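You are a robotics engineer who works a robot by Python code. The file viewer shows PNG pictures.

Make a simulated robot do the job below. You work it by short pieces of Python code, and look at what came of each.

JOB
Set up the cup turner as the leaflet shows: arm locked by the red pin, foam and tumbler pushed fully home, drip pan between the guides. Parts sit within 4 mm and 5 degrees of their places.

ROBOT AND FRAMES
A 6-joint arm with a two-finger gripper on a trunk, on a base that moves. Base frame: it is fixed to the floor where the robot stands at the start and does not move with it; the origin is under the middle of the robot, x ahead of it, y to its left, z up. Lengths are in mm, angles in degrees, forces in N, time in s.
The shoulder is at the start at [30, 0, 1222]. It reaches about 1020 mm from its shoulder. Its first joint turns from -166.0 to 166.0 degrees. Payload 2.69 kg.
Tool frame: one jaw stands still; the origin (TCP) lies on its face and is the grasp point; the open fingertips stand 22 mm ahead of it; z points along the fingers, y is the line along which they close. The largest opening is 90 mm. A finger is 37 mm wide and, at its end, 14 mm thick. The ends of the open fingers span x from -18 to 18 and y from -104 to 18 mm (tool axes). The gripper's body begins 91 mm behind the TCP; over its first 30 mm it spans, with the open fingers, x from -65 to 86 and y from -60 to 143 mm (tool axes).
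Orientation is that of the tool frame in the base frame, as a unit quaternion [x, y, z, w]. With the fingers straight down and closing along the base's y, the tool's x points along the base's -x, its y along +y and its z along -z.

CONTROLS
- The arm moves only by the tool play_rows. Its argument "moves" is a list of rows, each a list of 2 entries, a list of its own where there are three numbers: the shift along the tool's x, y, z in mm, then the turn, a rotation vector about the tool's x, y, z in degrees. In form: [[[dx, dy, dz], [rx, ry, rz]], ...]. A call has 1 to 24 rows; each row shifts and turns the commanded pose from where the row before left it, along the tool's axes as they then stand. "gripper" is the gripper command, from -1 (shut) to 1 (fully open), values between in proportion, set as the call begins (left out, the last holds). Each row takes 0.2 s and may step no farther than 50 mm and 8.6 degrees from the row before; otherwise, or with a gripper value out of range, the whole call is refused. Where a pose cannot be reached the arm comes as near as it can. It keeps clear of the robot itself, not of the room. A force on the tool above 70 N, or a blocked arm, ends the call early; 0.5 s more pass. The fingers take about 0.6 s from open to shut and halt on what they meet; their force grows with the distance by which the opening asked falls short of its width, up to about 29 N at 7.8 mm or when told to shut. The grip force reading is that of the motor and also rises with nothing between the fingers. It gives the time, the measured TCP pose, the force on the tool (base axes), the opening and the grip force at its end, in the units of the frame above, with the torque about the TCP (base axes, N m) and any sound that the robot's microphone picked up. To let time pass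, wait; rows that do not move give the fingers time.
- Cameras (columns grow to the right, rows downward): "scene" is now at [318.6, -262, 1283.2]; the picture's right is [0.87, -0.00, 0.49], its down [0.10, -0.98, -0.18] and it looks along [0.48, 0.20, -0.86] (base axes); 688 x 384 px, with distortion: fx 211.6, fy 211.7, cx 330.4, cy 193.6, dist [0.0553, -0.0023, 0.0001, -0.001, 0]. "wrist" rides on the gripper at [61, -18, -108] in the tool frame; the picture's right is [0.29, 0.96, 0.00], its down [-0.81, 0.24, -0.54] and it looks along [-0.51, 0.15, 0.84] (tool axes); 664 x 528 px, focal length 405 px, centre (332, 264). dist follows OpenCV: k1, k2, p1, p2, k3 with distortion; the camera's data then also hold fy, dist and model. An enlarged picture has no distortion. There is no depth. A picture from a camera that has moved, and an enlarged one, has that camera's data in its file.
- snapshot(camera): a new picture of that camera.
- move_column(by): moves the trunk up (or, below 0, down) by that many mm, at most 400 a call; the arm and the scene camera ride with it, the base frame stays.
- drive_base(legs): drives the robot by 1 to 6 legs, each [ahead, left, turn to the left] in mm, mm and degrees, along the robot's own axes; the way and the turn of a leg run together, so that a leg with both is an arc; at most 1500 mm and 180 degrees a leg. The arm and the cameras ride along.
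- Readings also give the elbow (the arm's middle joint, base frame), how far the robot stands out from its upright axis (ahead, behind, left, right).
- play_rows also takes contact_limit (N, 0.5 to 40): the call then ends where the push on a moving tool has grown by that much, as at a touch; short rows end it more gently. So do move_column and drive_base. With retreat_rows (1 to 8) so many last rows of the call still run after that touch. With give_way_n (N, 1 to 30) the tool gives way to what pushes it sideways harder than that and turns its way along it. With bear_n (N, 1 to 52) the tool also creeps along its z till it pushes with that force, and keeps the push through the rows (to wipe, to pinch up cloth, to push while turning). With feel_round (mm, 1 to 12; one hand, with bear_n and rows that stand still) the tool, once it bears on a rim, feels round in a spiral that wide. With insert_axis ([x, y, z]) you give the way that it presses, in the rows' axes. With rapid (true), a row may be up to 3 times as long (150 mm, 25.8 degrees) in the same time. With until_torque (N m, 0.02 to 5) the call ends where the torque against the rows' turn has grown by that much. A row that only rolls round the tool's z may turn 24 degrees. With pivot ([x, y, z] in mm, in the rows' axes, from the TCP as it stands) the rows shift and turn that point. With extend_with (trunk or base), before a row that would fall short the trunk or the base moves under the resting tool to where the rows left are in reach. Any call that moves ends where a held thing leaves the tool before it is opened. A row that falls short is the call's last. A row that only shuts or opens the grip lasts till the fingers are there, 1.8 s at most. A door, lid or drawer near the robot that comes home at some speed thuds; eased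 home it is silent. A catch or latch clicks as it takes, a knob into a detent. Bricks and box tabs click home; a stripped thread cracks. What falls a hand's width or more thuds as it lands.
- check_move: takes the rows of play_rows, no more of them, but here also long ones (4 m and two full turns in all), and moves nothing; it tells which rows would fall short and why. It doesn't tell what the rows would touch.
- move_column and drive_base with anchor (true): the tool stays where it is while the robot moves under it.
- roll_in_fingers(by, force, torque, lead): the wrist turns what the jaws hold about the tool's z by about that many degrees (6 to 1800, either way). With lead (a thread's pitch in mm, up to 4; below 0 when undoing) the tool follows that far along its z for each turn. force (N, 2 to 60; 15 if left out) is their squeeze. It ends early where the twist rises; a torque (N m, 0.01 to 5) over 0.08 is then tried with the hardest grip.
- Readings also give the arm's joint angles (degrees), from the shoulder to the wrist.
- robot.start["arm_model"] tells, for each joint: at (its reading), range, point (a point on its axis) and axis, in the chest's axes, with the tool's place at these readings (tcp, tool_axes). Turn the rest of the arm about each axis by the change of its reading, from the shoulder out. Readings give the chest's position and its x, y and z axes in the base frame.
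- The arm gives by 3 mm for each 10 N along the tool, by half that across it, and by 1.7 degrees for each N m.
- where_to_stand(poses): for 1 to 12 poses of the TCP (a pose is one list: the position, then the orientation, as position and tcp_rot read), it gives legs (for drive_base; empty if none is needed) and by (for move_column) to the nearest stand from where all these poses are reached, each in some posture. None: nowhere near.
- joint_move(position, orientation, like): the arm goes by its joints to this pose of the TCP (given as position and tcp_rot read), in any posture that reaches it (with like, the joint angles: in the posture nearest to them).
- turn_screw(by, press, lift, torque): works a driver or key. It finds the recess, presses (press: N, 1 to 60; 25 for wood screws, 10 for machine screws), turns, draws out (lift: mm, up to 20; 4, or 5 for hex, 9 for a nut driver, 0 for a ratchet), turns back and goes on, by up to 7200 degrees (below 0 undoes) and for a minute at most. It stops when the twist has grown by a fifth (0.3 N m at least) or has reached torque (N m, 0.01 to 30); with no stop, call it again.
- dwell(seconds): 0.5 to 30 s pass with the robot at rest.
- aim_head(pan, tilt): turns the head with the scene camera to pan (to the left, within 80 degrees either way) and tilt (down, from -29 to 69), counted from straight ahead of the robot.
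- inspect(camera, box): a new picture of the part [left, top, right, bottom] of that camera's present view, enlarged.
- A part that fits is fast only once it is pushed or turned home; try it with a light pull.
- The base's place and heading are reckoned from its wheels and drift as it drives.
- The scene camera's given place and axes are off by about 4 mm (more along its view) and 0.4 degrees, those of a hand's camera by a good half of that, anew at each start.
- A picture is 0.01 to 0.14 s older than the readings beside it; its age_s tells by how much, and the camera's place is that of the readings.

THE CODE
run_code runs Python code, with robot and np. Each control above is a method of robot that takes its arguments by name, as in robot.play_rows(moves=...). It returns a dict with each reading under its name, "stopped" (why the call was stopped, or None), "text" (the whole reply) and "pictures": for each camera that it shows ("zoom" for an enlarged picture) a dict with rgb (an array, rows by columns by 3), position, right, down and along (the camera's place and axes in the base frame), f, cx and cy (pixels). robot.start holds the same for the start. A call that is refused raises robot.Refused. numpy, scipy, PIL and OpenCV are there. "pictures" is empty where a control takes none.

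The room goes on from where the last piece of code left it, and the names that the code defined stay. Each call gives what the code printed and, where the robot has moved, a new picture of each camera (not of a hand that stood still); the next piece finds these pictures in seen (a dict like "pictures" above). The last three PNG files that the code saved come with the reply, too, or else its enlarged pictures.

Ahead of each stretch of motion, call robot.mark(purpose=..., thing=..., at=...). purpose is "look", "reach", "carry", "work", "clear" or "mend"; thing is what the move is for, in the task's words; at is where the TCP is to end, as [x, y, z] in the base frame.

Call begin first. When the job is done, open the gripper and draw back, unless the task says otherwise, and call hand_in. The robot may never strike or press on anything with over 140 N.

Request:
begin()

```text
The code runs in /workdir/runs/start0.
clock: 0.0
position: [277.9, -394.6, 1192.7]
tcp_rot: [-0.001, 1.0, 0.0, -0.001]
wrist_force: [-0.4, 0.3, -0.4]
moment: [-0.01, 0.01, -0.02]
gripper_width: 89.9
grasp_force: 0.1
joint angles: [58.0, 13.0, 0.0, 110.8, 0.0, 56.2, -58.0]
elbow: [99.8, -110.5, 1606.9]
trunk travel left (down, up): [-291.0, 249.0]
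robot x, y, heading: [0.8, 3.1, -0.1]
stands out: [356.0, 270.0, 270.0, 502.0]
chest position: [2.0, -2.0, 1221.7]
chest axes: [[1.0, 0.0, -0.0015], [0.0, 1.0, 0.0018], [0.0015, -0.0018, 1.0]]
head pan, tilt: [-29.2, -11.6]
at 0 s; pictures: scene, wrist
```

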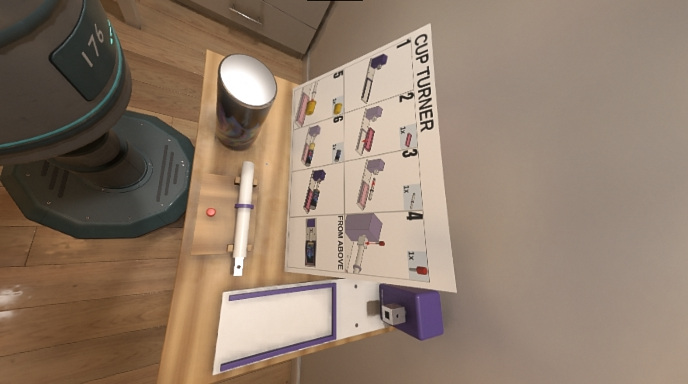

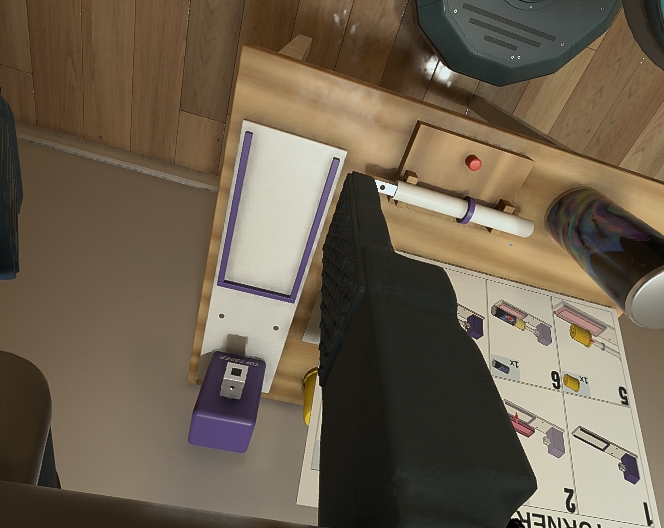

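```python
from PIL import Image
print(robot.start.keys())
for k,v in robot.start.items():
    if k not in('pictures',): print(k, v)
for c,p in robot.start['pictures'].items():
    print(c, {k:v for k,v in p.items() if k!='rgb'})
r=robot.inspect(camera='scene', box=[270,10,470,300])
z=r['pictures']['zoom']; print(z['rgb'].shape, {k:v for k,v in z.items() if k!='rgb'})
Image.fromarray(z['rgb']).rotate(90,expand=True).save('a.png')
```

```text
dict_keys(['stopped', 'text', 'clock', 'position', 'tcp_rot', 'wrist_force', 'moment', 'gripper_width', 'grasp_force', 'joint angles', 'elbow', 'trunk travel left (down, up)', 'robot x, y, heading', 'stands out', 'chest position', 'chest axes', 'head pan, tilt', 'pictures', 'arm_model'])
stopped None
text clock: 0.0
position: [277.9, -394.6, 1192.7]
tcp_rot: [-0.001, 1.0, 0.0, -0.001]
wrist_force: [-0.4, 0.3, -0.4]
moment: [-0.01, 0.01, -0.02]
gripper_width: 89.9
grasp_force: 0.1
joint angles: [58.0, 13.0, 0.0, 110.8, 0.0, 56.2, -58.0]
elbow: [99.8, -110.5, 1606.9]
trunk travel left (down, up): [-291.0, 249.0]
robot x, y, heading: [0.8, 3.1, -0.1]
stands out: [356.0, 270.0, 270.0, 502.0]
chest position: [2.0, -2.0, 1221.7]
chest axes: [[1.0, 0.0, -0.0015], [0.0, 1.0, 0.0018], [0.0015, -0.0018, 1.0]]
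head pan, tilt: [-29.2, -11.6]
clock 0.0
position [277.9, -394.6, 1192.7]
tcp_rot [-0.001, 1.0, 0.0, -0.001]
wrist_force [-0.4, 0.3, -0.4]
moment [-0.01, 0.01, -0.02]
gripper_width 89.9
grasp_force 0.1
joint angles [58.0, 13.0, 0.0, 110.8, 0.0, 56.2, -58.0]
elbow [99.8, -110.5, 1606.9]
trunk travel left (down, up) [-291.0, 249.0]
robot x, y, heading [0.8, 3.1, -0.1]
stands out [356.0, 270.0, 270.0, 502.0]
chest position [2.0, -2.0, 1221.7]
chest axes [[1.0, 0.0, -0.0015], [0.0, 1.0, 0.0018], [0.0015, -0.0018, 1.0]]
head pan, tilt [-29.2, -11.6]
arm_model {'at': [57.97, 12.97, 0.0, 110.76, 0.0, 56.22, -57.97], 'range': [[-164.0, 164.0], [-84.0, 118.0], [0.0, 0.0], [2.0, 147.0], [-164.0, 164.0], [-115.0, 115.0], [-172.0, 172.0]], 'point': [[28.4, 1.8, -172.4], [28.2, 2.1, 0.7], [42.5, -20.8, 119.3], [96.3, -107.0, 387.4], [160.9, -210.2, 354.0], [273.4, -389.9, 213.1], [273.5, -390.1, 143.1]], 'axis': [[0.0015, -0.0018, -1.0], [0.8477, 0.5304, 0.0003], [0.0, 0.0, 0.0], [0.8477, 0.5304, 0.0003], [0.4419, -0.706, -0.5534], [0.8477, 0.5305, 0.0003], [0.0019, -0.0025, -1.0]], 'slides': [False, False, False, False, False, False, False], 'tcp': [273.9, -390.5, -24.9], 'tool_axes': [[-1.0, 0.0, -0.0019], [0.0, 1.0, -0.0025], [0.0019, -0.0025, -1.0]]}
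scene {'position': array([ 318.6, -262. , 1283.2]), 'right': array([ 8.737e-01, -5.000e-04,  4.864e-01]), 'down': array([ 0.0977, -0.9794, -0.1765]), 'along': array([ 0.4765,  0.2017, -0.8557]), 'f': 211.6, 'cx': 330.4, 'cy': 193.6, 'fy': 211.7, 'dist': array([ 0.0553, -0.0023,  0.0001, -0.001 ,  0.    ]), 'model': 'radial', 'age_s': 0.048}
wrist {'position': array([ 217.8, -412.4, 1302.7]), 'right': array([-2.874e-01,  9.578e-01,  7.000e-04]), 'down': array([0.8091, 0.2425, 0.5353]), 'along': array([ 0.5125,  0.1544, -0.8447]), 'f': 405.1, 'cx': 332.0, 'cy': 264.0, 'age_s': 0.044}
(382, 688, 3) {'position': array([ 318.6, -262. , 1283.2]), 'right': array([ 8.737e-01, -5.000e-04,  4.864e-01]), 'down': array([ 0.0977, -0.9794, -0.1765]), 'along': array([ 0.4765,  0.2017, -0.8557]), 'f': 287.3, 'cx': 291.9, 'cy': 239.8, 'age_s': 0.048}
at 0 s; pictures: a.png
```

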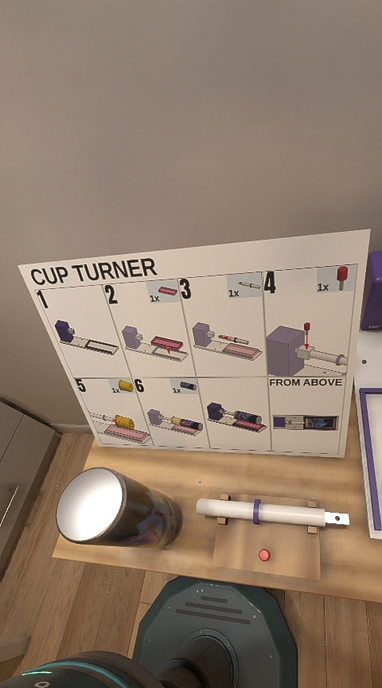

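```python
def zoom(cam, box, name=None, rot=0, up=1):
    r=robot.inspect(camera=cam, box=box)
    z=r['pictures']['zoom']
    im=Image.fromarray(z['rgb'])
    if rot: im=im.rotate(rot,expand=True)
    if up!=1: im=im.resize((int(im.width*up),int(im.height*up)),Image.LANCZOS)
    if name: im.save(name)
    return z,im
def hcat(ims):
    W=sum(i.width for i in ims);H=max(i.height for i in ims)
    o=Image.new('RGB',(W,H));x=0
    for i in ims:o.paste(i,(x,0));x+=i.width
    return o
def vcat(ims):
    W=max(i.width for i in ims);H=sum(i.height for i in ims)
    o=Image.new('RGB',(W,H));y=0
    for i in ims:o.paste(i,(0,y));y+=i.height
    return o
ims=[zoom('scene',[330,y,445,y+64],rot=90)[1] for y in (40,100,155,212)]
hcat(ims).save('a.png')
ims=[zoom('scene',[260,y,375,y+64],rot=90)[1] for y in (65,115,160,212)]
hcat(ims).save('b.png')
```

```text
at 0 s; pictures: a.png, b.png
```

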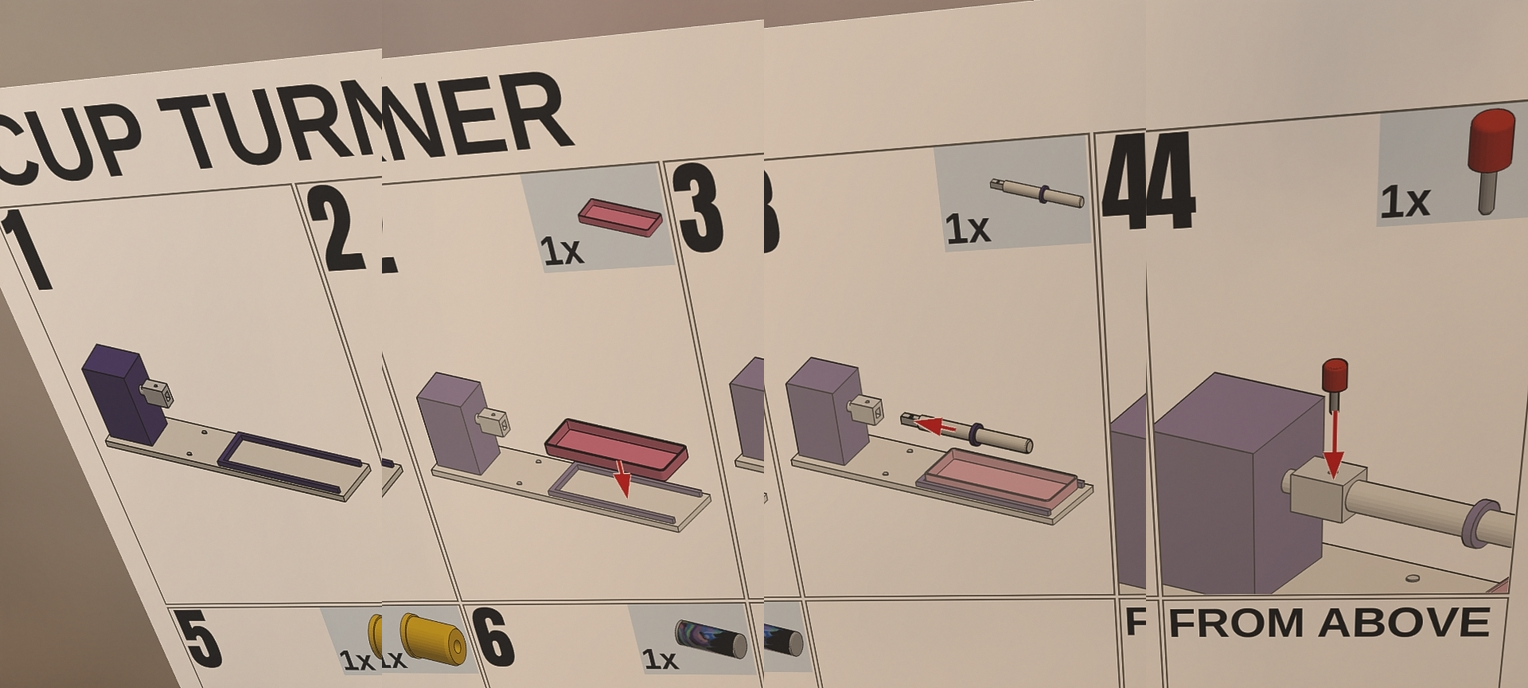

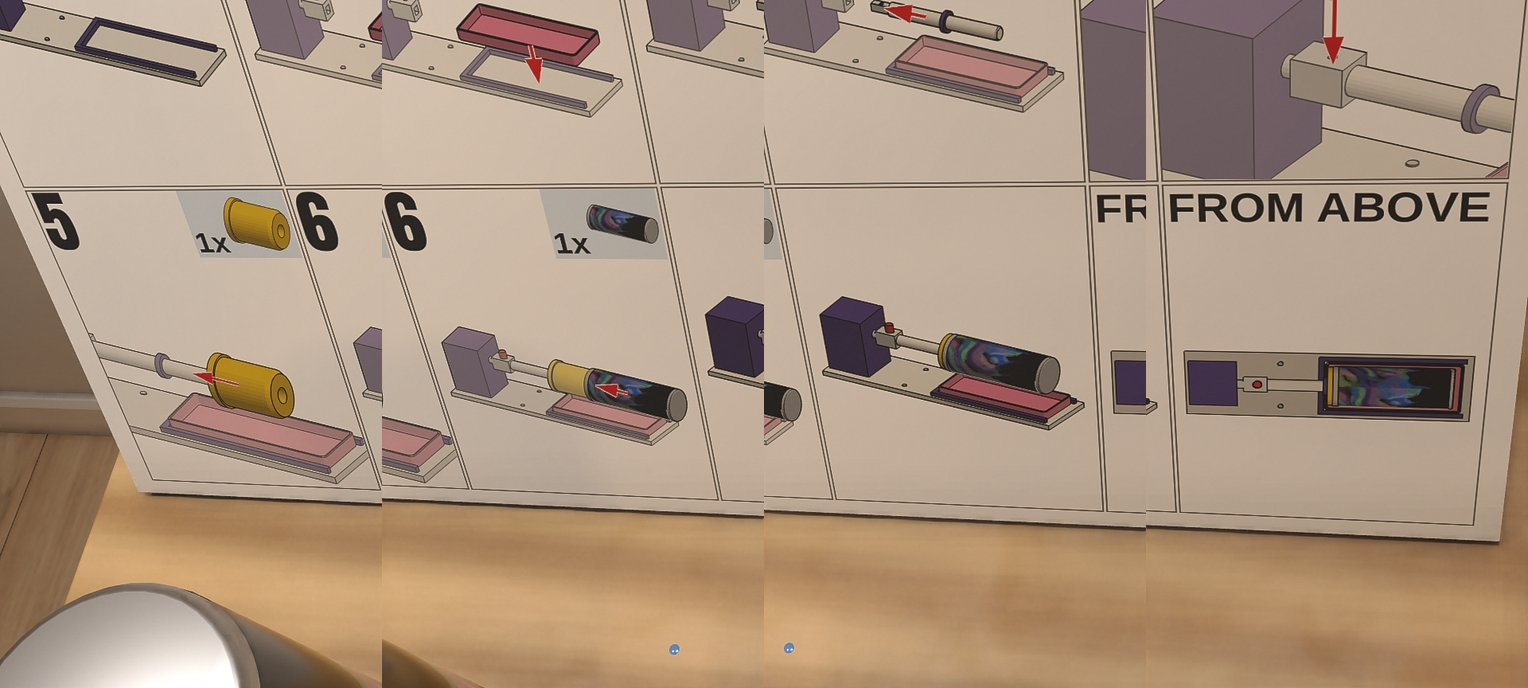

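```python
Z={}
Z['w1'],i1=zoom('wrist',[170,270,370,470],'a.png',up=1.5)
Z['w2'],i2=zoom('wrist',[360,100,560,260],'b.png',up=1.5)
Z['w3'],i3=zoom('wrist',[180,100,400,320],'c.png',up=1.5)
```

```text
at 0 s; pictures: a.png, b.png, c.png
```

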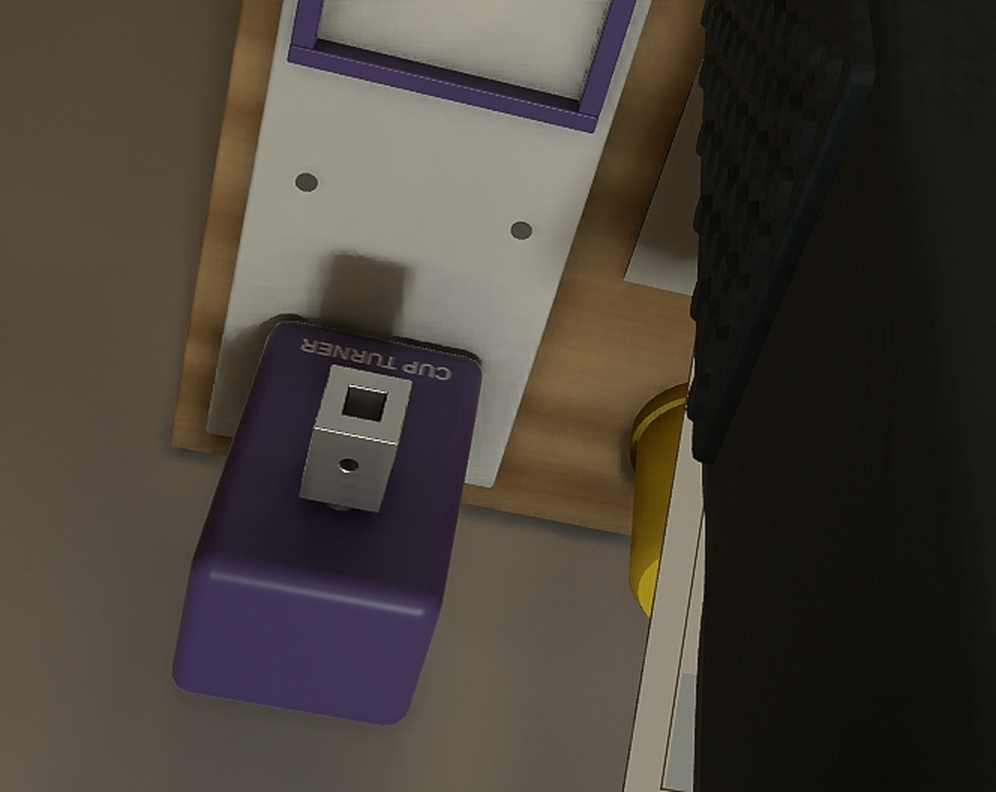

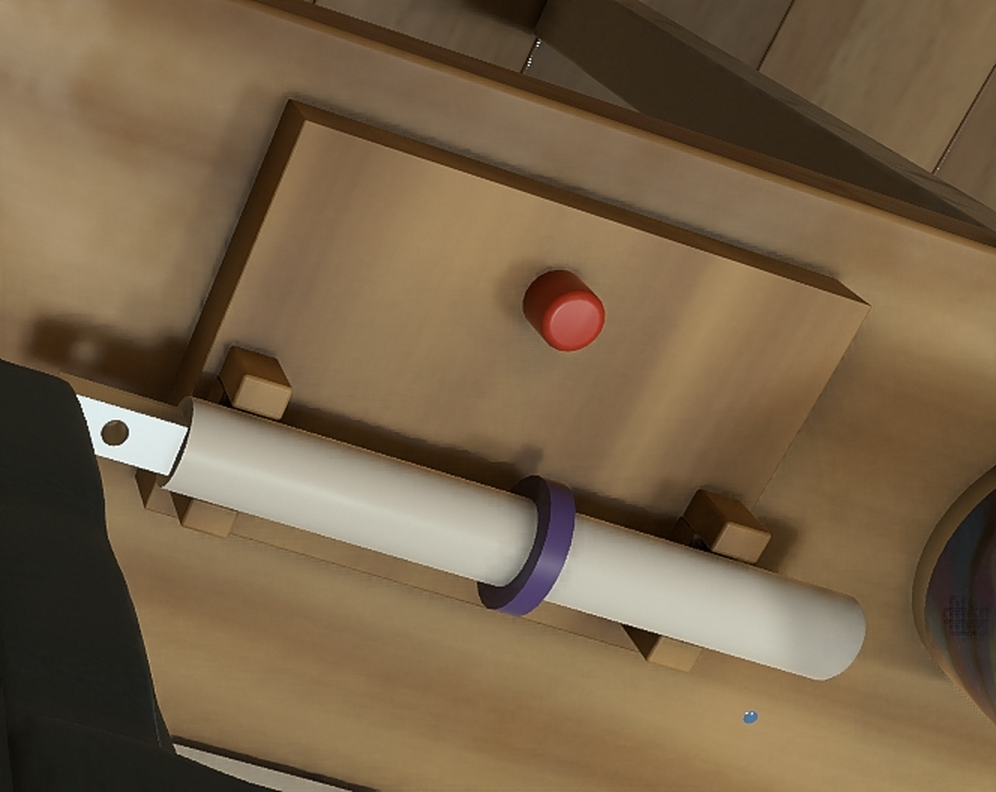

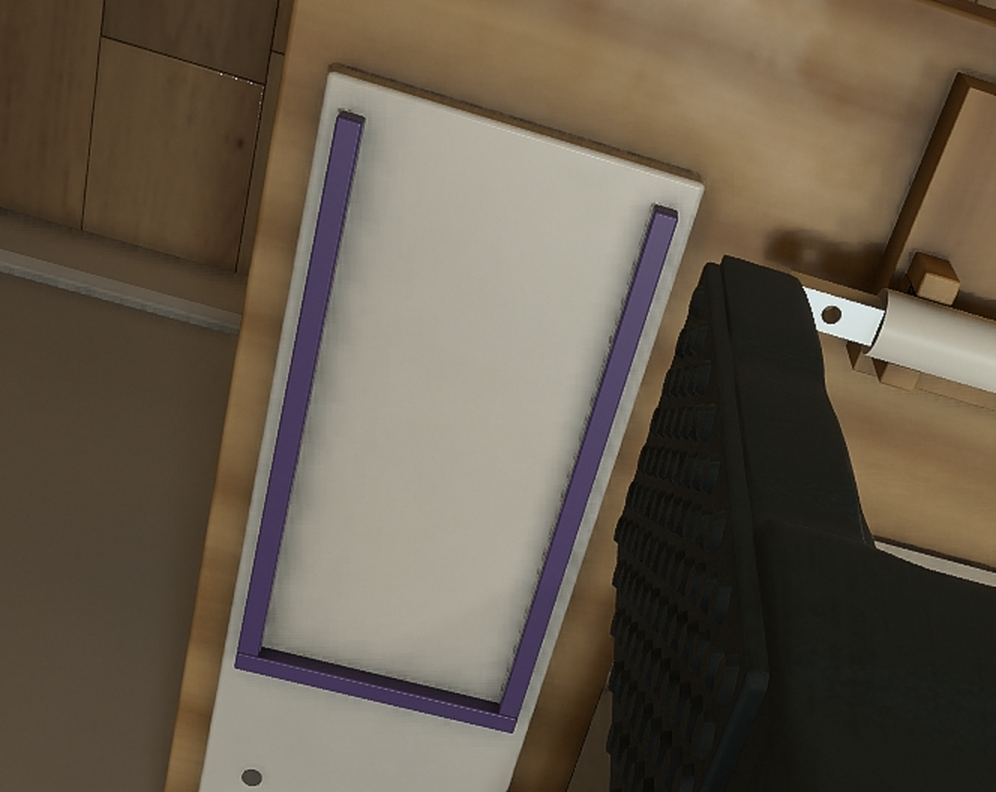

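```python
Z['s1'],i1=zoom('scene',[325,270,455,350],'a.png',up=1.5)
Z['s2'],i2=zoom('scene',[160,150,300,290],'b.png',up=1.5)
Z['s3'],i3=zoom('scene',[190,270,370,384],'c.png',up=1.5)
for k in Z: print(k,Z[k]['rgb'].shape,Z[k]['f'],Z[k]['cx'],Z[k]['cy'], Z[k]['along'])
```

```text
w1 (528, 664, 3) 1069.4 495.7 -15.8 [ 0.5125  0.1544 -0.8447]
w2 (528, 664, 3) 1336.7 -90.4 541.2 [ 0.5125  0.1544 -0.8447]
w3 (528, 664, 3) 972.2 432.8 393.6 [ 0.5125  0.1544 -0.8447]
s1 (382, 688, 3) 1045.1 56.3 -368.5 [ 0.4765  0.2017 -0.8557]
s2 (382, 688, 3) 583.8 612.2 119.7 [ 0.4765  0.2017 -0.8557]
s3 (382, 688, 3) 744.4 514.1 -260.6 [ 0.4765  0.2017 -0.8557]
at 0 s; pictures: a.png, b.png, c.png
```

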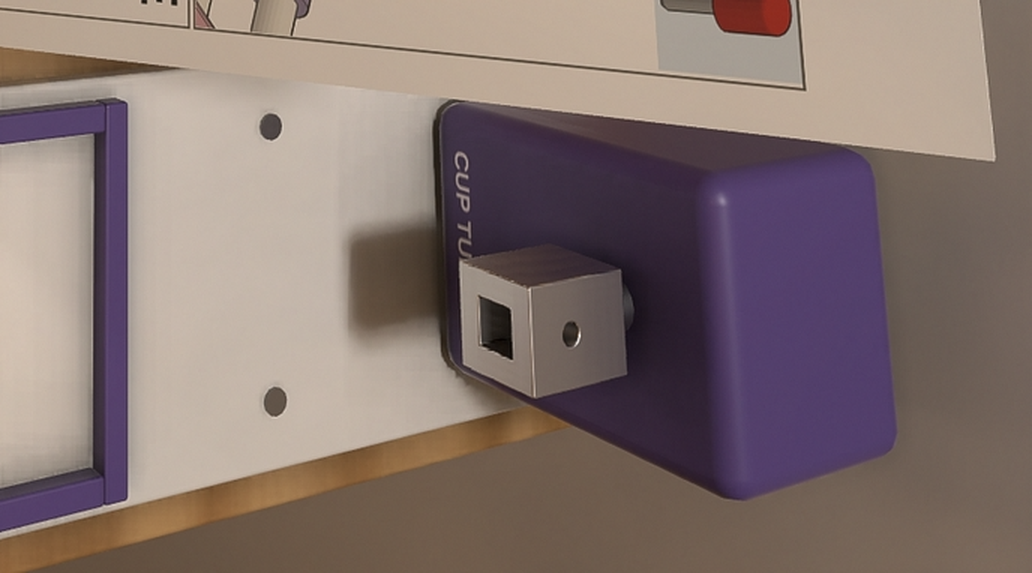

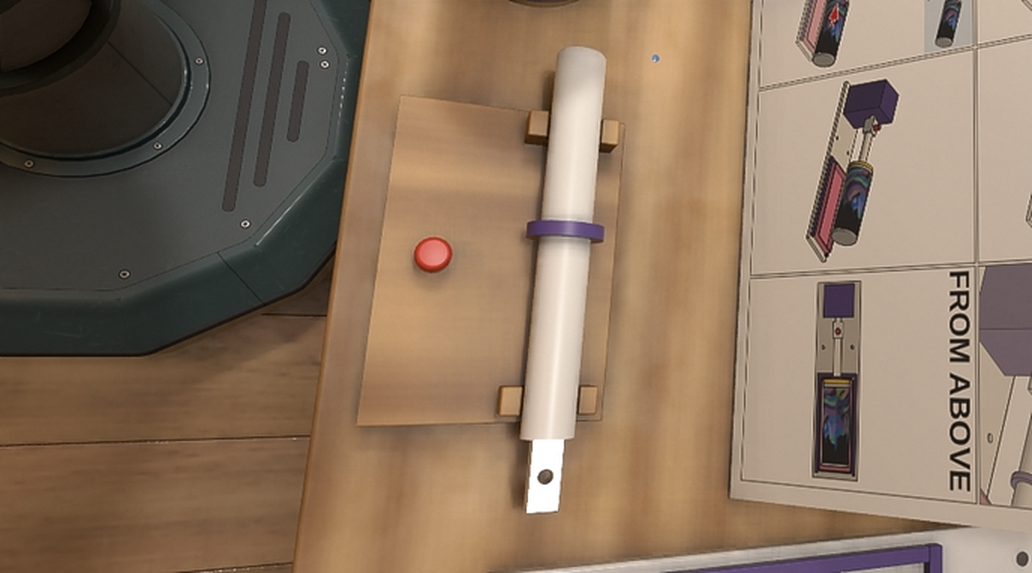

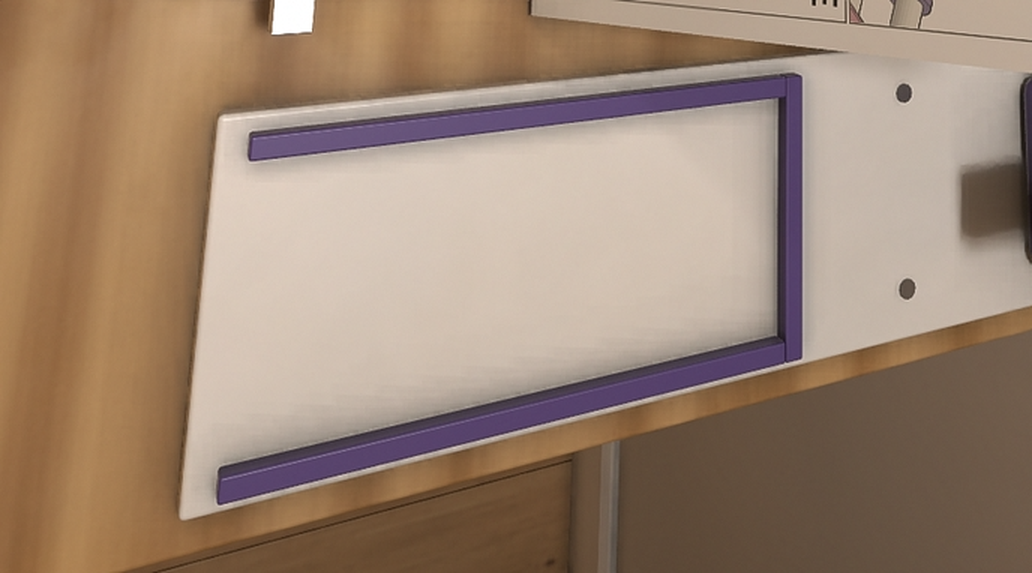

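```python
import cv2
from scipy.spatial.transform import Rotation as Rot
np.set_printoptions(precision=2,suppress=True)
def ray(p,u,v,up=1):
    u=(u+0.5)/up-0.5 if up!=1 else u; v=(v+0.5)/up-0.5 if up!=1 else v
    if 'dist' in p and p['dist'] is not None:
        K=np.array([[p['f'],0,p['cx']],[0,p.get('fy',p['f']),p['cy']],[0,0,1]])
        x,y=cv2.undistortPoints(np.array([[[u,v]]],float),K,np.array(p['dist']))[0,0]
    else: x=(u-p['cx'])/p['f'];y=(v-p['cy'])/p['f']
    d=x*np.array(p['right'])+y*np.array(p['down'])+np.array(p['along'])
    return np.array(p['position'],float),d/np.linalg.norm(d)
def tri(*rays):
    A=np.zeros((3,3));b=np.zeros(3)
    for o,d in rays:
        M=np.eye(3)-np.outer(d,d);A+=M;b+=M@o
    X=np.linalg.solve(A,b)
    return X,[float(np.round(np.linalg.norm(np.cross(X-o,d)),2)) for o,d in rays]
def onz(r,z):
    o,d=r;return o+d*(z-o[2])/d[2]
def proj(p,X,up=1):
    X=np.atleast_2d(np.array(X,float))-np.array(p['position'])
    c=np.stack([X@p['right'],X@p['down'],X@p['along']],1)
    if 'dist' in p:
        K=np.array([[p['f'],0,p['cx']],[0,p.get('fy',p['f']),p['cy']],[0,0,1]])
        uv=cv2.projectPoints(c,np.zeros(3),np.zeros(3),K,np.array(p['dist']))[0][:,0]
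    else: uv=c[:,:2]/c[:,2:]*p['f']+[p['cx'],p['cy']]
    return (uv+0.5)*up-0.5
S0=robot.start['pictures']['scene'];W0=robot.start['pictures']['wrist']
def T(a,ua,b,ub,up=1.5): return tri(ray(Z[a],*ua,up),ray(Z[b],*ub,up))
pts={
'dotL':('s1',(270,127),'w1',(521,230)),
'dotR':('s1',(275,401),'w1',(306,182)),
'sockhole':('s1',(571,334),'w1',(348,465)),
'sock_ftL':('s1',(528,288),'w1',(398,444)),
'sock_ftR':('s1',(534,397),'w1',(314,428)),
'sock_fbL':('s1',(460,260),'w1',(411,380)),
'sock_fbR':('s1',(464,363),'w1',(331,365)),
'sock_btL':('s1',(621,270),'w1',(379,512)),
'sock_btR':('s1',(627,374),'w1',(299,497)),
'pintop':('s2',(432,254),'w2',(573,319)),
'armhole':('s2',(545,477),'w2',(115,432)),
'blue':('s2',(655,58),'w2',(750,716)),
'board1':('s2',(358,425),'w2',(305,120)),
'board2':('s2',(401,96),'w2',(869,305)),
'plate_nl':('s3',(219,116),'w3',(703,186)),
'plate_nr':('s3',(180,518),'w3',(330,72)),
'guide_fl':('s3',(802,77),'w3',(513,733)),
'guide_fr':('s3',(801,359),'w3',(235,667)),
'guide_nl_in':('s3',(250,161),'w3',(655,214)),
'guide_nr_out':('s3',(218,505),'w3',(338,119)),
}
P={}
for k,v in pts.items():
    X,e=T(*v);P[k]=X;print(k,X,e)
for k,a,b in [('leaf TR',(456,292),(297,505)),('leaf BL',(293,86),(621,309))]:
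    print(k,tri(ray(S0,*a),ray(W0,*b)))
```

```text
dotL [ 636.62 -375.87  835.31] [0.48, 0.48]
dotR [ 638.62 -458.44  832.45] [0.08, 0.08]
sockhole [ 671.28 -416.78  929.89] [0.13, 0.13]
sock_ftL [ 655.15 -402.34  930.77] [0.08, 0.08]
sock_ftR [ 656.94 -430.58  929.28] [0.29, 0.29]
sock_fbL [ 657.93 -403.02  900.  ] [0.25, 0.25]
sock_fbR [ 658.8  -431.15  899.33] [0.17, 0.17]
sock_btL [ 690.81 -402.63  931.11] [0.02, 0.02]
sock_btR [ 691.87 -430.38  930.16] [0.2, 0.2]
pintop [ 316.37 -216.36  857.91] [2.36, 2.36]
armhole [ 367.37 -309.    869.93] [1.9, 1.9]
blue [ 410.92 -101.61  822.88] [2.19, 2.19]
board1 [ 296.39 -287.1   839.19] [2.35, 2.35]
board2 [ 297.08 -144.47  841.53] [2.67, 2.67]
plate_nl [ 351.53 -354.81  828.78] [1.52, 1.52]
plate_nr [ 351.69 -478.43  824.52] [1.12, 1.12]
guide_fl [ 577.32 -361.51  843.47] [1.03, 1.03]
guide_fr [ 579.12 -472.16  839.53] [0.34, 0.34]
guide_nl_in [ 361.67 -368.14  839.34] [1.45, 1.45]
guide_nr_out [ 361.67 -471.82  836.63] [1.03, 1.03]
leaf TR (array([ 606.05, -329.77, 1100.98]), [1.03, 1.03])
leaf BL (array([465.68, 117.58, 819.14]), [4.02, 4.02])
at 0 s; pictures: none, as the robot has not moved
```

```python
print('wall base',onz(ray(W0,20,126),0),onz(ray(W0,215,178),0))
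print('table corners',onz(ray(W0,243,47),820),onz(ray(Z['w1'],171,445,1.5),820),onz(ray(S0,207,50),822),onz(ray(S0,293,83),822))
print('leaf foot',onz(ray(Z['w1'],624,280,1.5),822))
print('leaf BR',onz(ray(Z['s2'],730,498,1.5),824))
print('leaf TL',onz(ray(S0,430,24),1102))
print('foam flange',onz(ray(Z['w1'],630,445,1.5),826),onz(ray(Z['w1'],686,384,1.5),820))
print('plate far',onz(ray(Z['w1'],207,432,1.5),832),onz(ray(Z['w1'],492,488,1.5),832))
print('motor', T('s1',(718,195),'w1',(425,610)),T('s1',(735,490),'w1',(205,570)),T('s1',(865,160),'w1',(400,720)))
Z['s4'],i1=zoom('scene',[170,40,330,160],'a.png',up=1.5)
Z['w4'],i2=zoom('wrist',[500,170,664,340],'b.png',up=1.5)
Z['w5'],i2=zoom('wrist',[0,60,400,528],'c.png',up=1.5)
```

```text
wall base [  798.7  -1256.56     0.  ] [ 793.68 -648.48    0.  ]
table corners [ 278.47 -491.71  820.  ] [ 814.61 -494.27  820.  ] [283.89 120.71 822.  ] [467.69 120.94 822.  ]
leaf foot [ 661.99 -329.16  822.  ]
leaf BR [ 463.76 -331.05  824.  ]
leaf TL [ 607.53   84.23 1102.  ]
foam flange [ 750.41 -303.5   826.  ] [ 713.86 -288.8   820.  ]
plate far [ 787.3  -478.47  832.  ] [ 787.27 -355.59  832.  ]
motor (array([ 706.19, -379.49,  954.54]), [0.18, 0.18]) (array([ 703.88, -453.73,  955.52]), [0.86, 0.86]) (array([ 768.6 , -376.72,  956.46]), [0.07, 0.07])
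at 0 s; pictures: a.png, b.png, c.png
```

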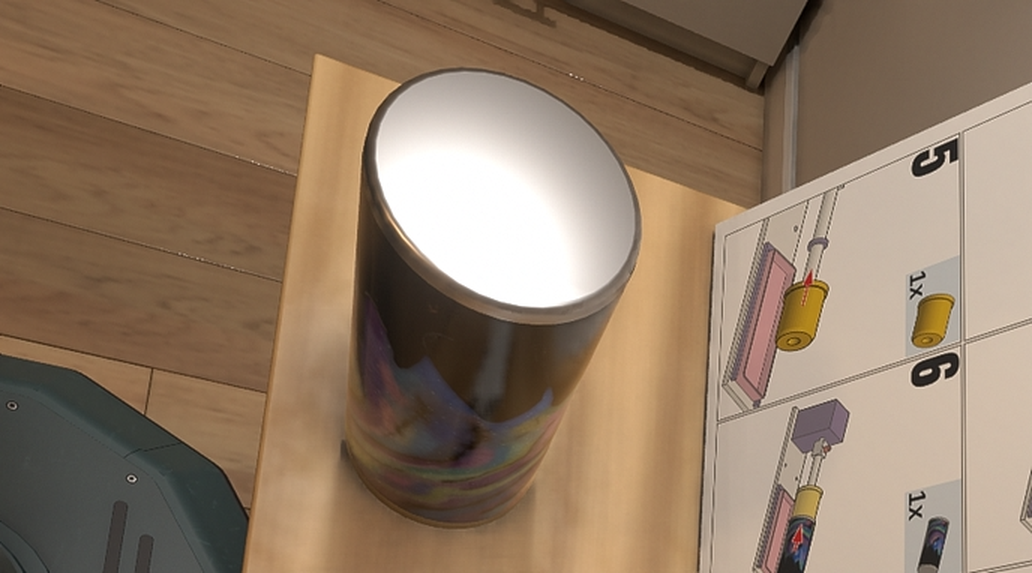

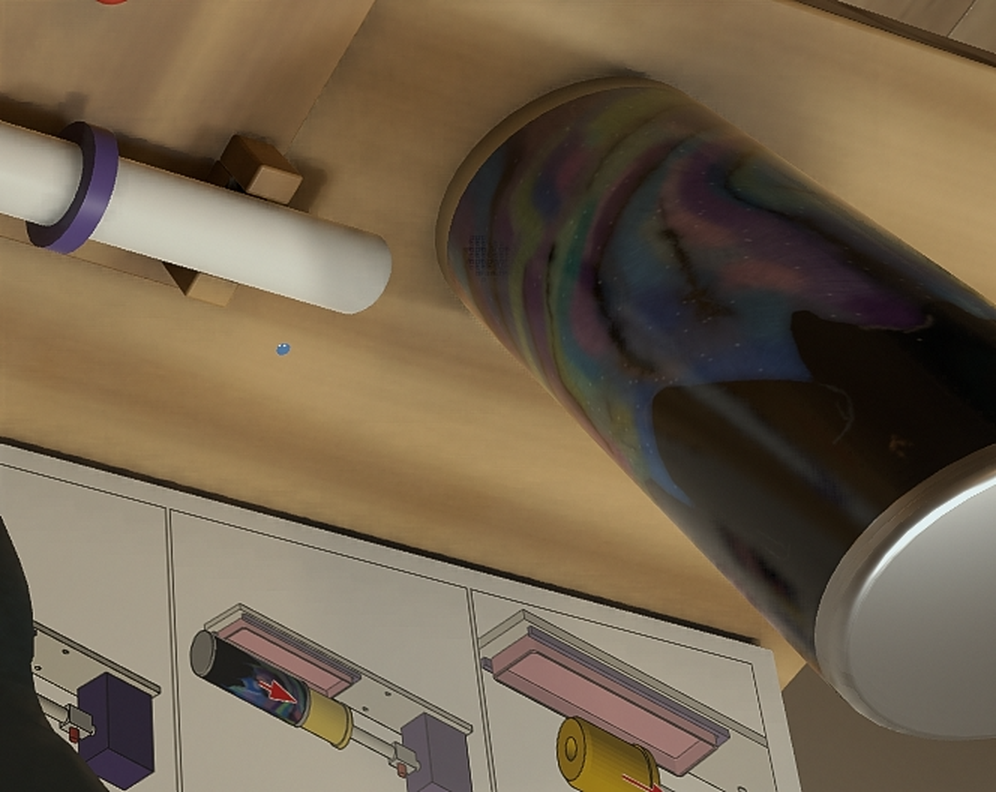

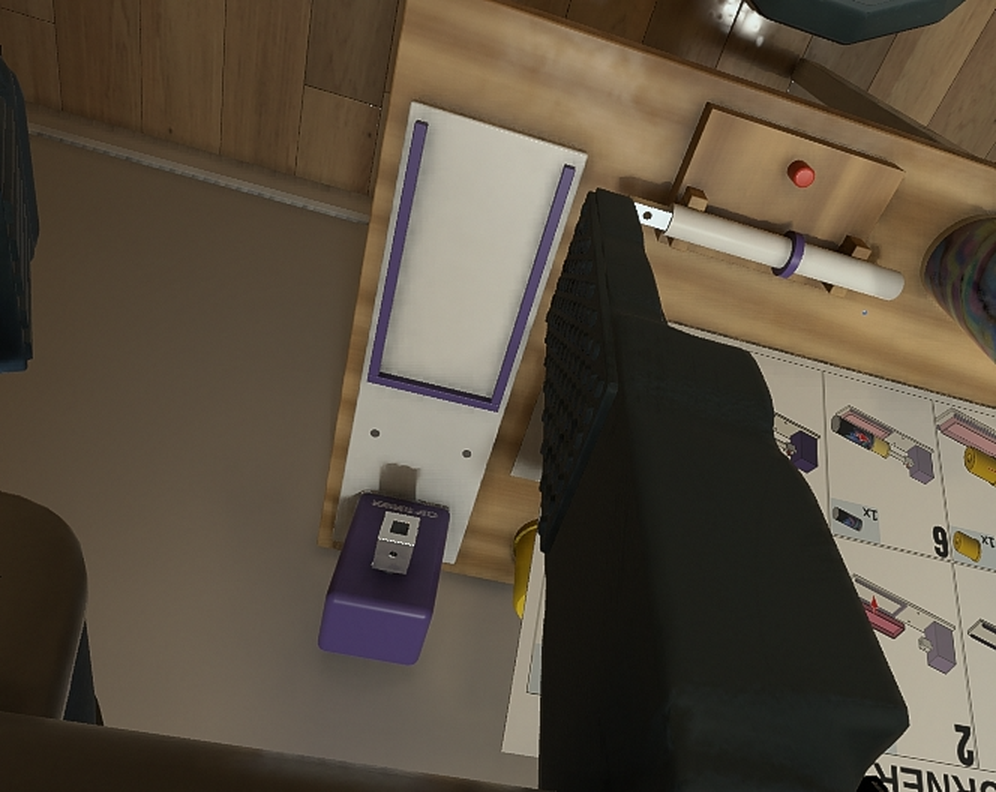

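```python
from scipy.interpolate import CubicSpline, PchipInterpolator
from scipy.spatial.transform import Slerp, RotationSpline
from scipy.optimize import least_squares
last=robot.start
def pose(r=None):
    r=r or last
    return np.array(r['position'],float),Rot.from_quat(r['tcp_rot'])
R0=Rot.from_matrix(np.array([[-1,0,0],[0,1,0],[0,0,-1]],float))
def Rz(a): return Rot.from_euler('z',a,degrees=True)
def Ry(a): return Rot.from_euler('y',a,degrees=True)
def Rx(a): return Rot.from_euler('x',a,degrees=True)
def ori(yaw=0,tilt=0,roll=0):
    # tilt>0: fingers point toward +x (before yaw)
    return Rz(yaw)*Ry(-tilt)*Rx(roll)*R0
def rows_from(poses,p,R):
    rows=[]
    for q,Q in poses:
        rows.append([[float(a) for a in R.inv().apply(q-p)],[float(a) for a in (R.inv()*Q).as_rotvec(degrees=True)]])
        p,R=q,Q
    return rows
def plan(wps,start=None,step=42,astep=7.5,blend=40,ease=True,nmin=1):
    p,R=start or pose()
    W=[(p,R)]+[(np.array(a,float),b) for a,b in wps]
    L=[max(np.linalg.norm(W[i+1][0]-W[i][0]),np.degrees((W[i][1].inv()*W[i+1][1]).magnitude())*step/astep,1e-3) for i in range(len(W)-1)]
    s=np.r_[0,np.cumsum(L)]
    Pp=np.array([w[0] for w in W]); sl=Slerp(s,Rot.concatenate([w[1] for w in W]))
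    def lin(t):
        t=float(np.clip(t,0,s[-1]));return np.array([np.interp(t,s,Pp[:,k]) for k in range(3)]),sl(t)
    def mix(a,b,u): return a[0]*(1-u)+b[0]*u, a[1]*Rot.from_rotvec((a[1].inv()*b[1]).as_rotvec()*u)
    def at(t):
        for i in range(1,len(W)-1):
            bl=blend[i-1] if hasattr(blend,'__len__') else blend
            b=min(bl,L[i-1]/2,L[i]/2)
            if b>0 and abs(t-s[i])<b:
                u=(t-s[i]+b)/(2*b);A=lin(s[i]-b);B=W[i];C=lin(s[i]+b)
                return mix(mix(A,B,u),mix(B,C,u),u)
        return lin(t)
    n=max(nmin,int(np.ceil(s[-1]/step)))
    w=np.ones(n)
    if ease and n>=2:
        while True:
            w=np.ones(n)
            if n>=4: w[0]=.45;w[1]=.85;w[-1]=.35;w[-2]=.75
            elif n==3: w[0]=.7;w[-1]=.55
            if s[-1]*w.max()/w.sum()<=step: break
            n+=1
    ts=np.cumsum(w)/w.sum()*s[-1]
    poses=[at(t) for t in ts]
    return poses,rows_from(poses,p,R)
def brief(r):
    p,R=pose(r)
    print('t',r['clock'],'stop',r['stopped'],'| p',p,'z',R.apply([0,0,1]).round(3).tolist(),'y',R.apply([0,1,0]).round(3).tolist(),'| F',r['wrist_force'],'M',r['moment'],'w',r['gripper_width'],'g',r['grasp_force'],'| J',r['joint angles'])
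def play(rows,**kw):
    global last
    for i in range(0,len(rows),24):
        last=robot.play_rows(moves=rows[i:i+24],**kw);brief(last)
        if last['stopped']: print(last['text']);break
    return last
def go(wps,step=42,astep=7.5,blend=40,ease=True,nmin=1,**kw):
    poses,rows=plan(wps,step=step,astep=astep,blend=blend,ease=ease,nmin=nmin)
    return play(rows,**kw)
def gw(w): return float(np.clip(w/45-1,-1,1))
AM=robot.start['arm_model']
def fk(J,r=None):
    r=r or last
    Rm=np.eye(3);t=np.zeros(3);pts=[];axs=[]
    for i in range(7):
        a=np.array(AM['axis'][i]);c=np.array(AM['point'][i])
        pts.append(Rm@c+t);axs.append(Rm@a)
        if np.linalg.norm(a)<.5: continue
        Q=Rot.from_rotvec(a/np.linalg.norm(a)*np.radians(J[i]-AM['at'][i])).as_matrix()
        t=Rm@(c-Q@c)+t;Rm=Rm@Q
    C=np.array(r['chest axes']).T;c0=np.array(r['chest position'])
    return C@(Rm@np.array(AM['tcp'])+t)+c0,Rot.from_matrix(C@Rm@np.array(AM['tool_axes']).T),np.array(pts)@C.T+c0,np.array(axs)@C.T
def ik(p,R,J0=None,r=None):
    J0=np.array(J0 if J0 is not None else last['joint angles'],float);idx=[0,1,3,4,5,6]
    def f(x):
        J=J0.copy();J[idx]=x;q,Q,_,_=fk(J,r)
        return np.r_[q-p,(Q.inv()*R).as_rotvec()*300]
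    s=least_squares(f,J0[idx]);J=J0.copy();J[idx]=s.x
    return J,np.linalg.norm(s.fun)
print(fk(last['joint angles'])[:3])
poses,rows=plan([((690,-130,1190),ori(0))])
print(len(rows),robot.check_move(moves=rows)['text'])
for p in [(690,-130,1190),(740,0,850),(740,-200,850),(745,-235,900)]:
    J,e=ik(np.array(p),ori(0));print(p,J,e,fk(J)[2][3:6].round(0).tolist())
```

```text
(array([ 275.54, -392.4 , 1195.21]), Rotation.from_matrix(array([[-1., -0., -0.],
                            [-0.,  1.,  0.],
                            [ 0.,  0., -1.]])), array([[  30.14,    0.11, 1049.26],
       [  30.2 ,    0.1 , 1222.36],
       [  44.7 ,  -23.07, 1340.88],
       [  98.93, -109.9 , 1608.7 ],
       [ 163.4 , -213.04, 1574.86],
       [ 275.51, -392.4 , 1433.21],
       [ 275.47, -392.42, 1363.21]]))
14 every row is in reach
(690, -130, 1190) [ 11.16  42.28   0.    64.13   0.    73.59 -11.16] 1.7526218050594173e-11 [[327.0, -58.0, 1496.0], [450.0, -83.0, 1500.0], [690.0, -130.0, 1428.0]]
(740, 0, 850) [ 0.01 73.21  0.   57.39  0.   49.39 -0.02] 3.2406054081246535e-13 [[430.0, 0.0, 1302.0], [547.0, 0.0, 1254.0], [740.0, 0.0, 1088.0]]
(740, -200, 850) [ 15.75  78.39   0.    45.73   0.    55.88 -15.75] 2.3785890816649603e-11 [[420.0, -110.0, 1265.0], [537.0, -143.0, 1231.0], [740.0, -200.0, 1088.0]]
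(745, -235, 900) [ 18.21  76.37   0.    41.73   0.    61.89 -18.21] 1.7730983549338172e-11 [[413.0, -126.0, 1280.0], [532.0, -165.0, 1258.0], [745.0, -235.0, 1138.0]]
at 0 s; pictures: scene, wrist
```

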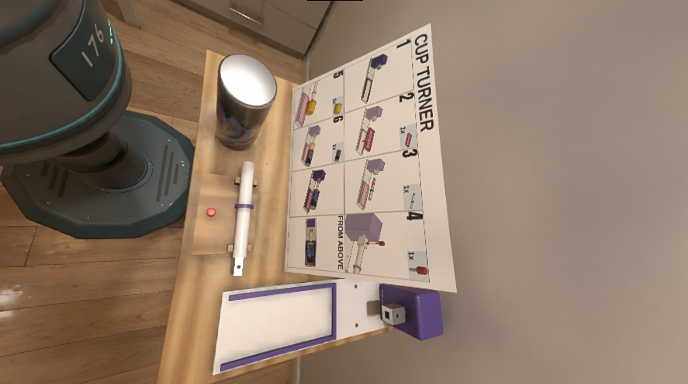

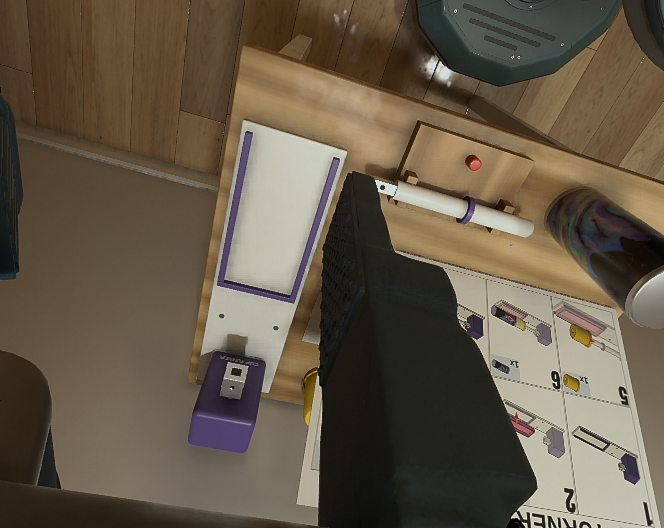

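```python
robot.mark(purpose='reach',thing='drip pan',at=[700,-130,1175])
go([((480,-370,1188),ori(0)),((700,-130,1175),ori(0))],blend=120)
print(last['text'])
```

```text
t 4.2 stop None | p [ 698.2 -128.1 1179.7] z [-0.002, -0.0, -1.0] y [-0.002, 1.0, 0.0] | F [0.8, -0.4, -0.7] M [0.0, 0.0, -0.02] w 89.9 g 0.1 | J [11.0, 43.1, 0.0, 63.8, 0.1, 73.0, -11.0]
clock: 4.2
position: [698.2, -128.1, 1179.7]
tcp_rot: [-0.001, 1.0, 0.0, -0.001]
wrist_force: [0.8, -0.4, -0.7]
moment: [0.0, 0.0, -0.02]
gripper_width: 89.9
grasp_force: 0.1
joint angles: [11.0, 43.1, 0.0, 63.8, 0.1, 73.0, -11.0]
elbow: [330.2, -57.6, 1489.5]
joints allow a turn about the tool's z of: [180.0, -160.0]
trunk travel left (down, up): [-291.0, 249.0]
robot x, y, heading: [0.8, 3.1, -0.1]
stands out: [777.0, 270.0, 270.0, 270.0]
chest position: [4.2, -1.0, 1222.1]
chest axes: [[1.0, 0.0, -0.0037], [0.0, 1.0, 0.0006], [0.0037, -0.0006, 1.0]]
head pan, tilt: [-29.2, -11.6]
at 4 s; pictures: scene, wrist
```

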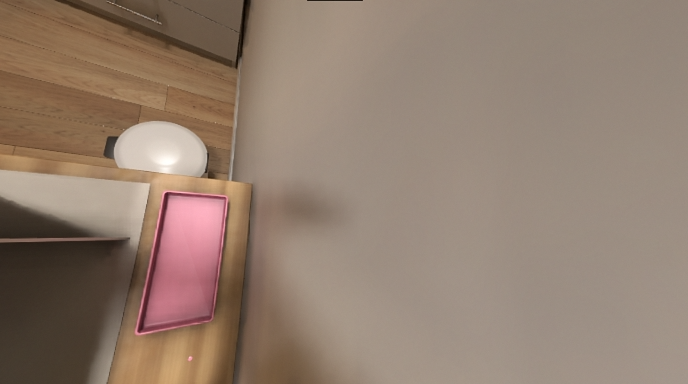

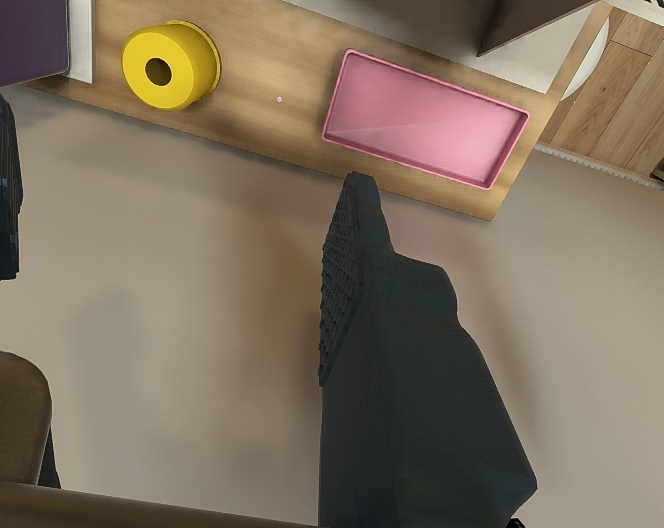

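```python
p,R=pose()
for c,pc in seen.items():
    print(c,{k:v for k,v in pc.items() if k!='rgb'})
    print('  in tool',R.inv().apply(pc['position']-p),[R.inv().apply(pc[k]).round(3).tolist() for k in('right','down','along')])
p_,R_=pose(robot.start)
print(R_.inv().apply(S0['position']-p_),[R_.inv().apply(S0[k]).round(3).tolist() for k in('right','down','along')])
S1,W1=seen['scene'],seen['wrist']
Z['s5'],_=zoom('scene',[100,175,270,345],'a.png',up=1.5)
Z['w6'],_=zoom('wrist',[305,20,545,210],'b.png',up=1.5)
Z['w7'],_=zoom('wrist',[100,0,250,125],'c.png',up=1.5)
```

```text
scene {'position': array([ 739.3,    3.5, 1268.5]), 'right': array([ 0.87, -0.  ,  0.49]), 'down': array([ 0.1 , -0.98, -0.18]), 'along': array([ 0.48,  0.2 , -0.86]), 'f': 211.6, 'cx': 330.4, 'cy': 193.6, 'fy': 211.7, 'dist': array([ 0.06, -0.  ,  0.  , -0.  ,  0.  ]), 'model': 'radial', 'age_s': 0.042}
  in tool [-41.19 131.52 -88.88] [[-0.873, -0.002, -0.487], [-0.096, -0.979, 0.177], [-0.478, 0.201, 0.855]]
wrist {'position': array([ 638.2, -146.3, 1288.3]), 'right': array([-0.29,  0.96,  0.  ]), 'down': array([0.81, 0.24, 0.53]), 'along': array([ 0.51,  0.16, -0.85]), 'f': 405.1, 'cx': 332.0, 'cy': 264.0, 'age_s': 0.038}
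  in tool [  60.25  -18.08 -108.48] [[0.287, 0.958, -0.002], [-0.809, 0.242, -0.535], [-0.512, 0.155, 0.845]]
[-40.78 132.52 -90.58] [[-0.873, -0.002, -0.488], [-0.096, -0.98, 0.176], [-0.479, 0.201, 0.855]]
at 4 s; pictures: a.png, b.png, c.png
```

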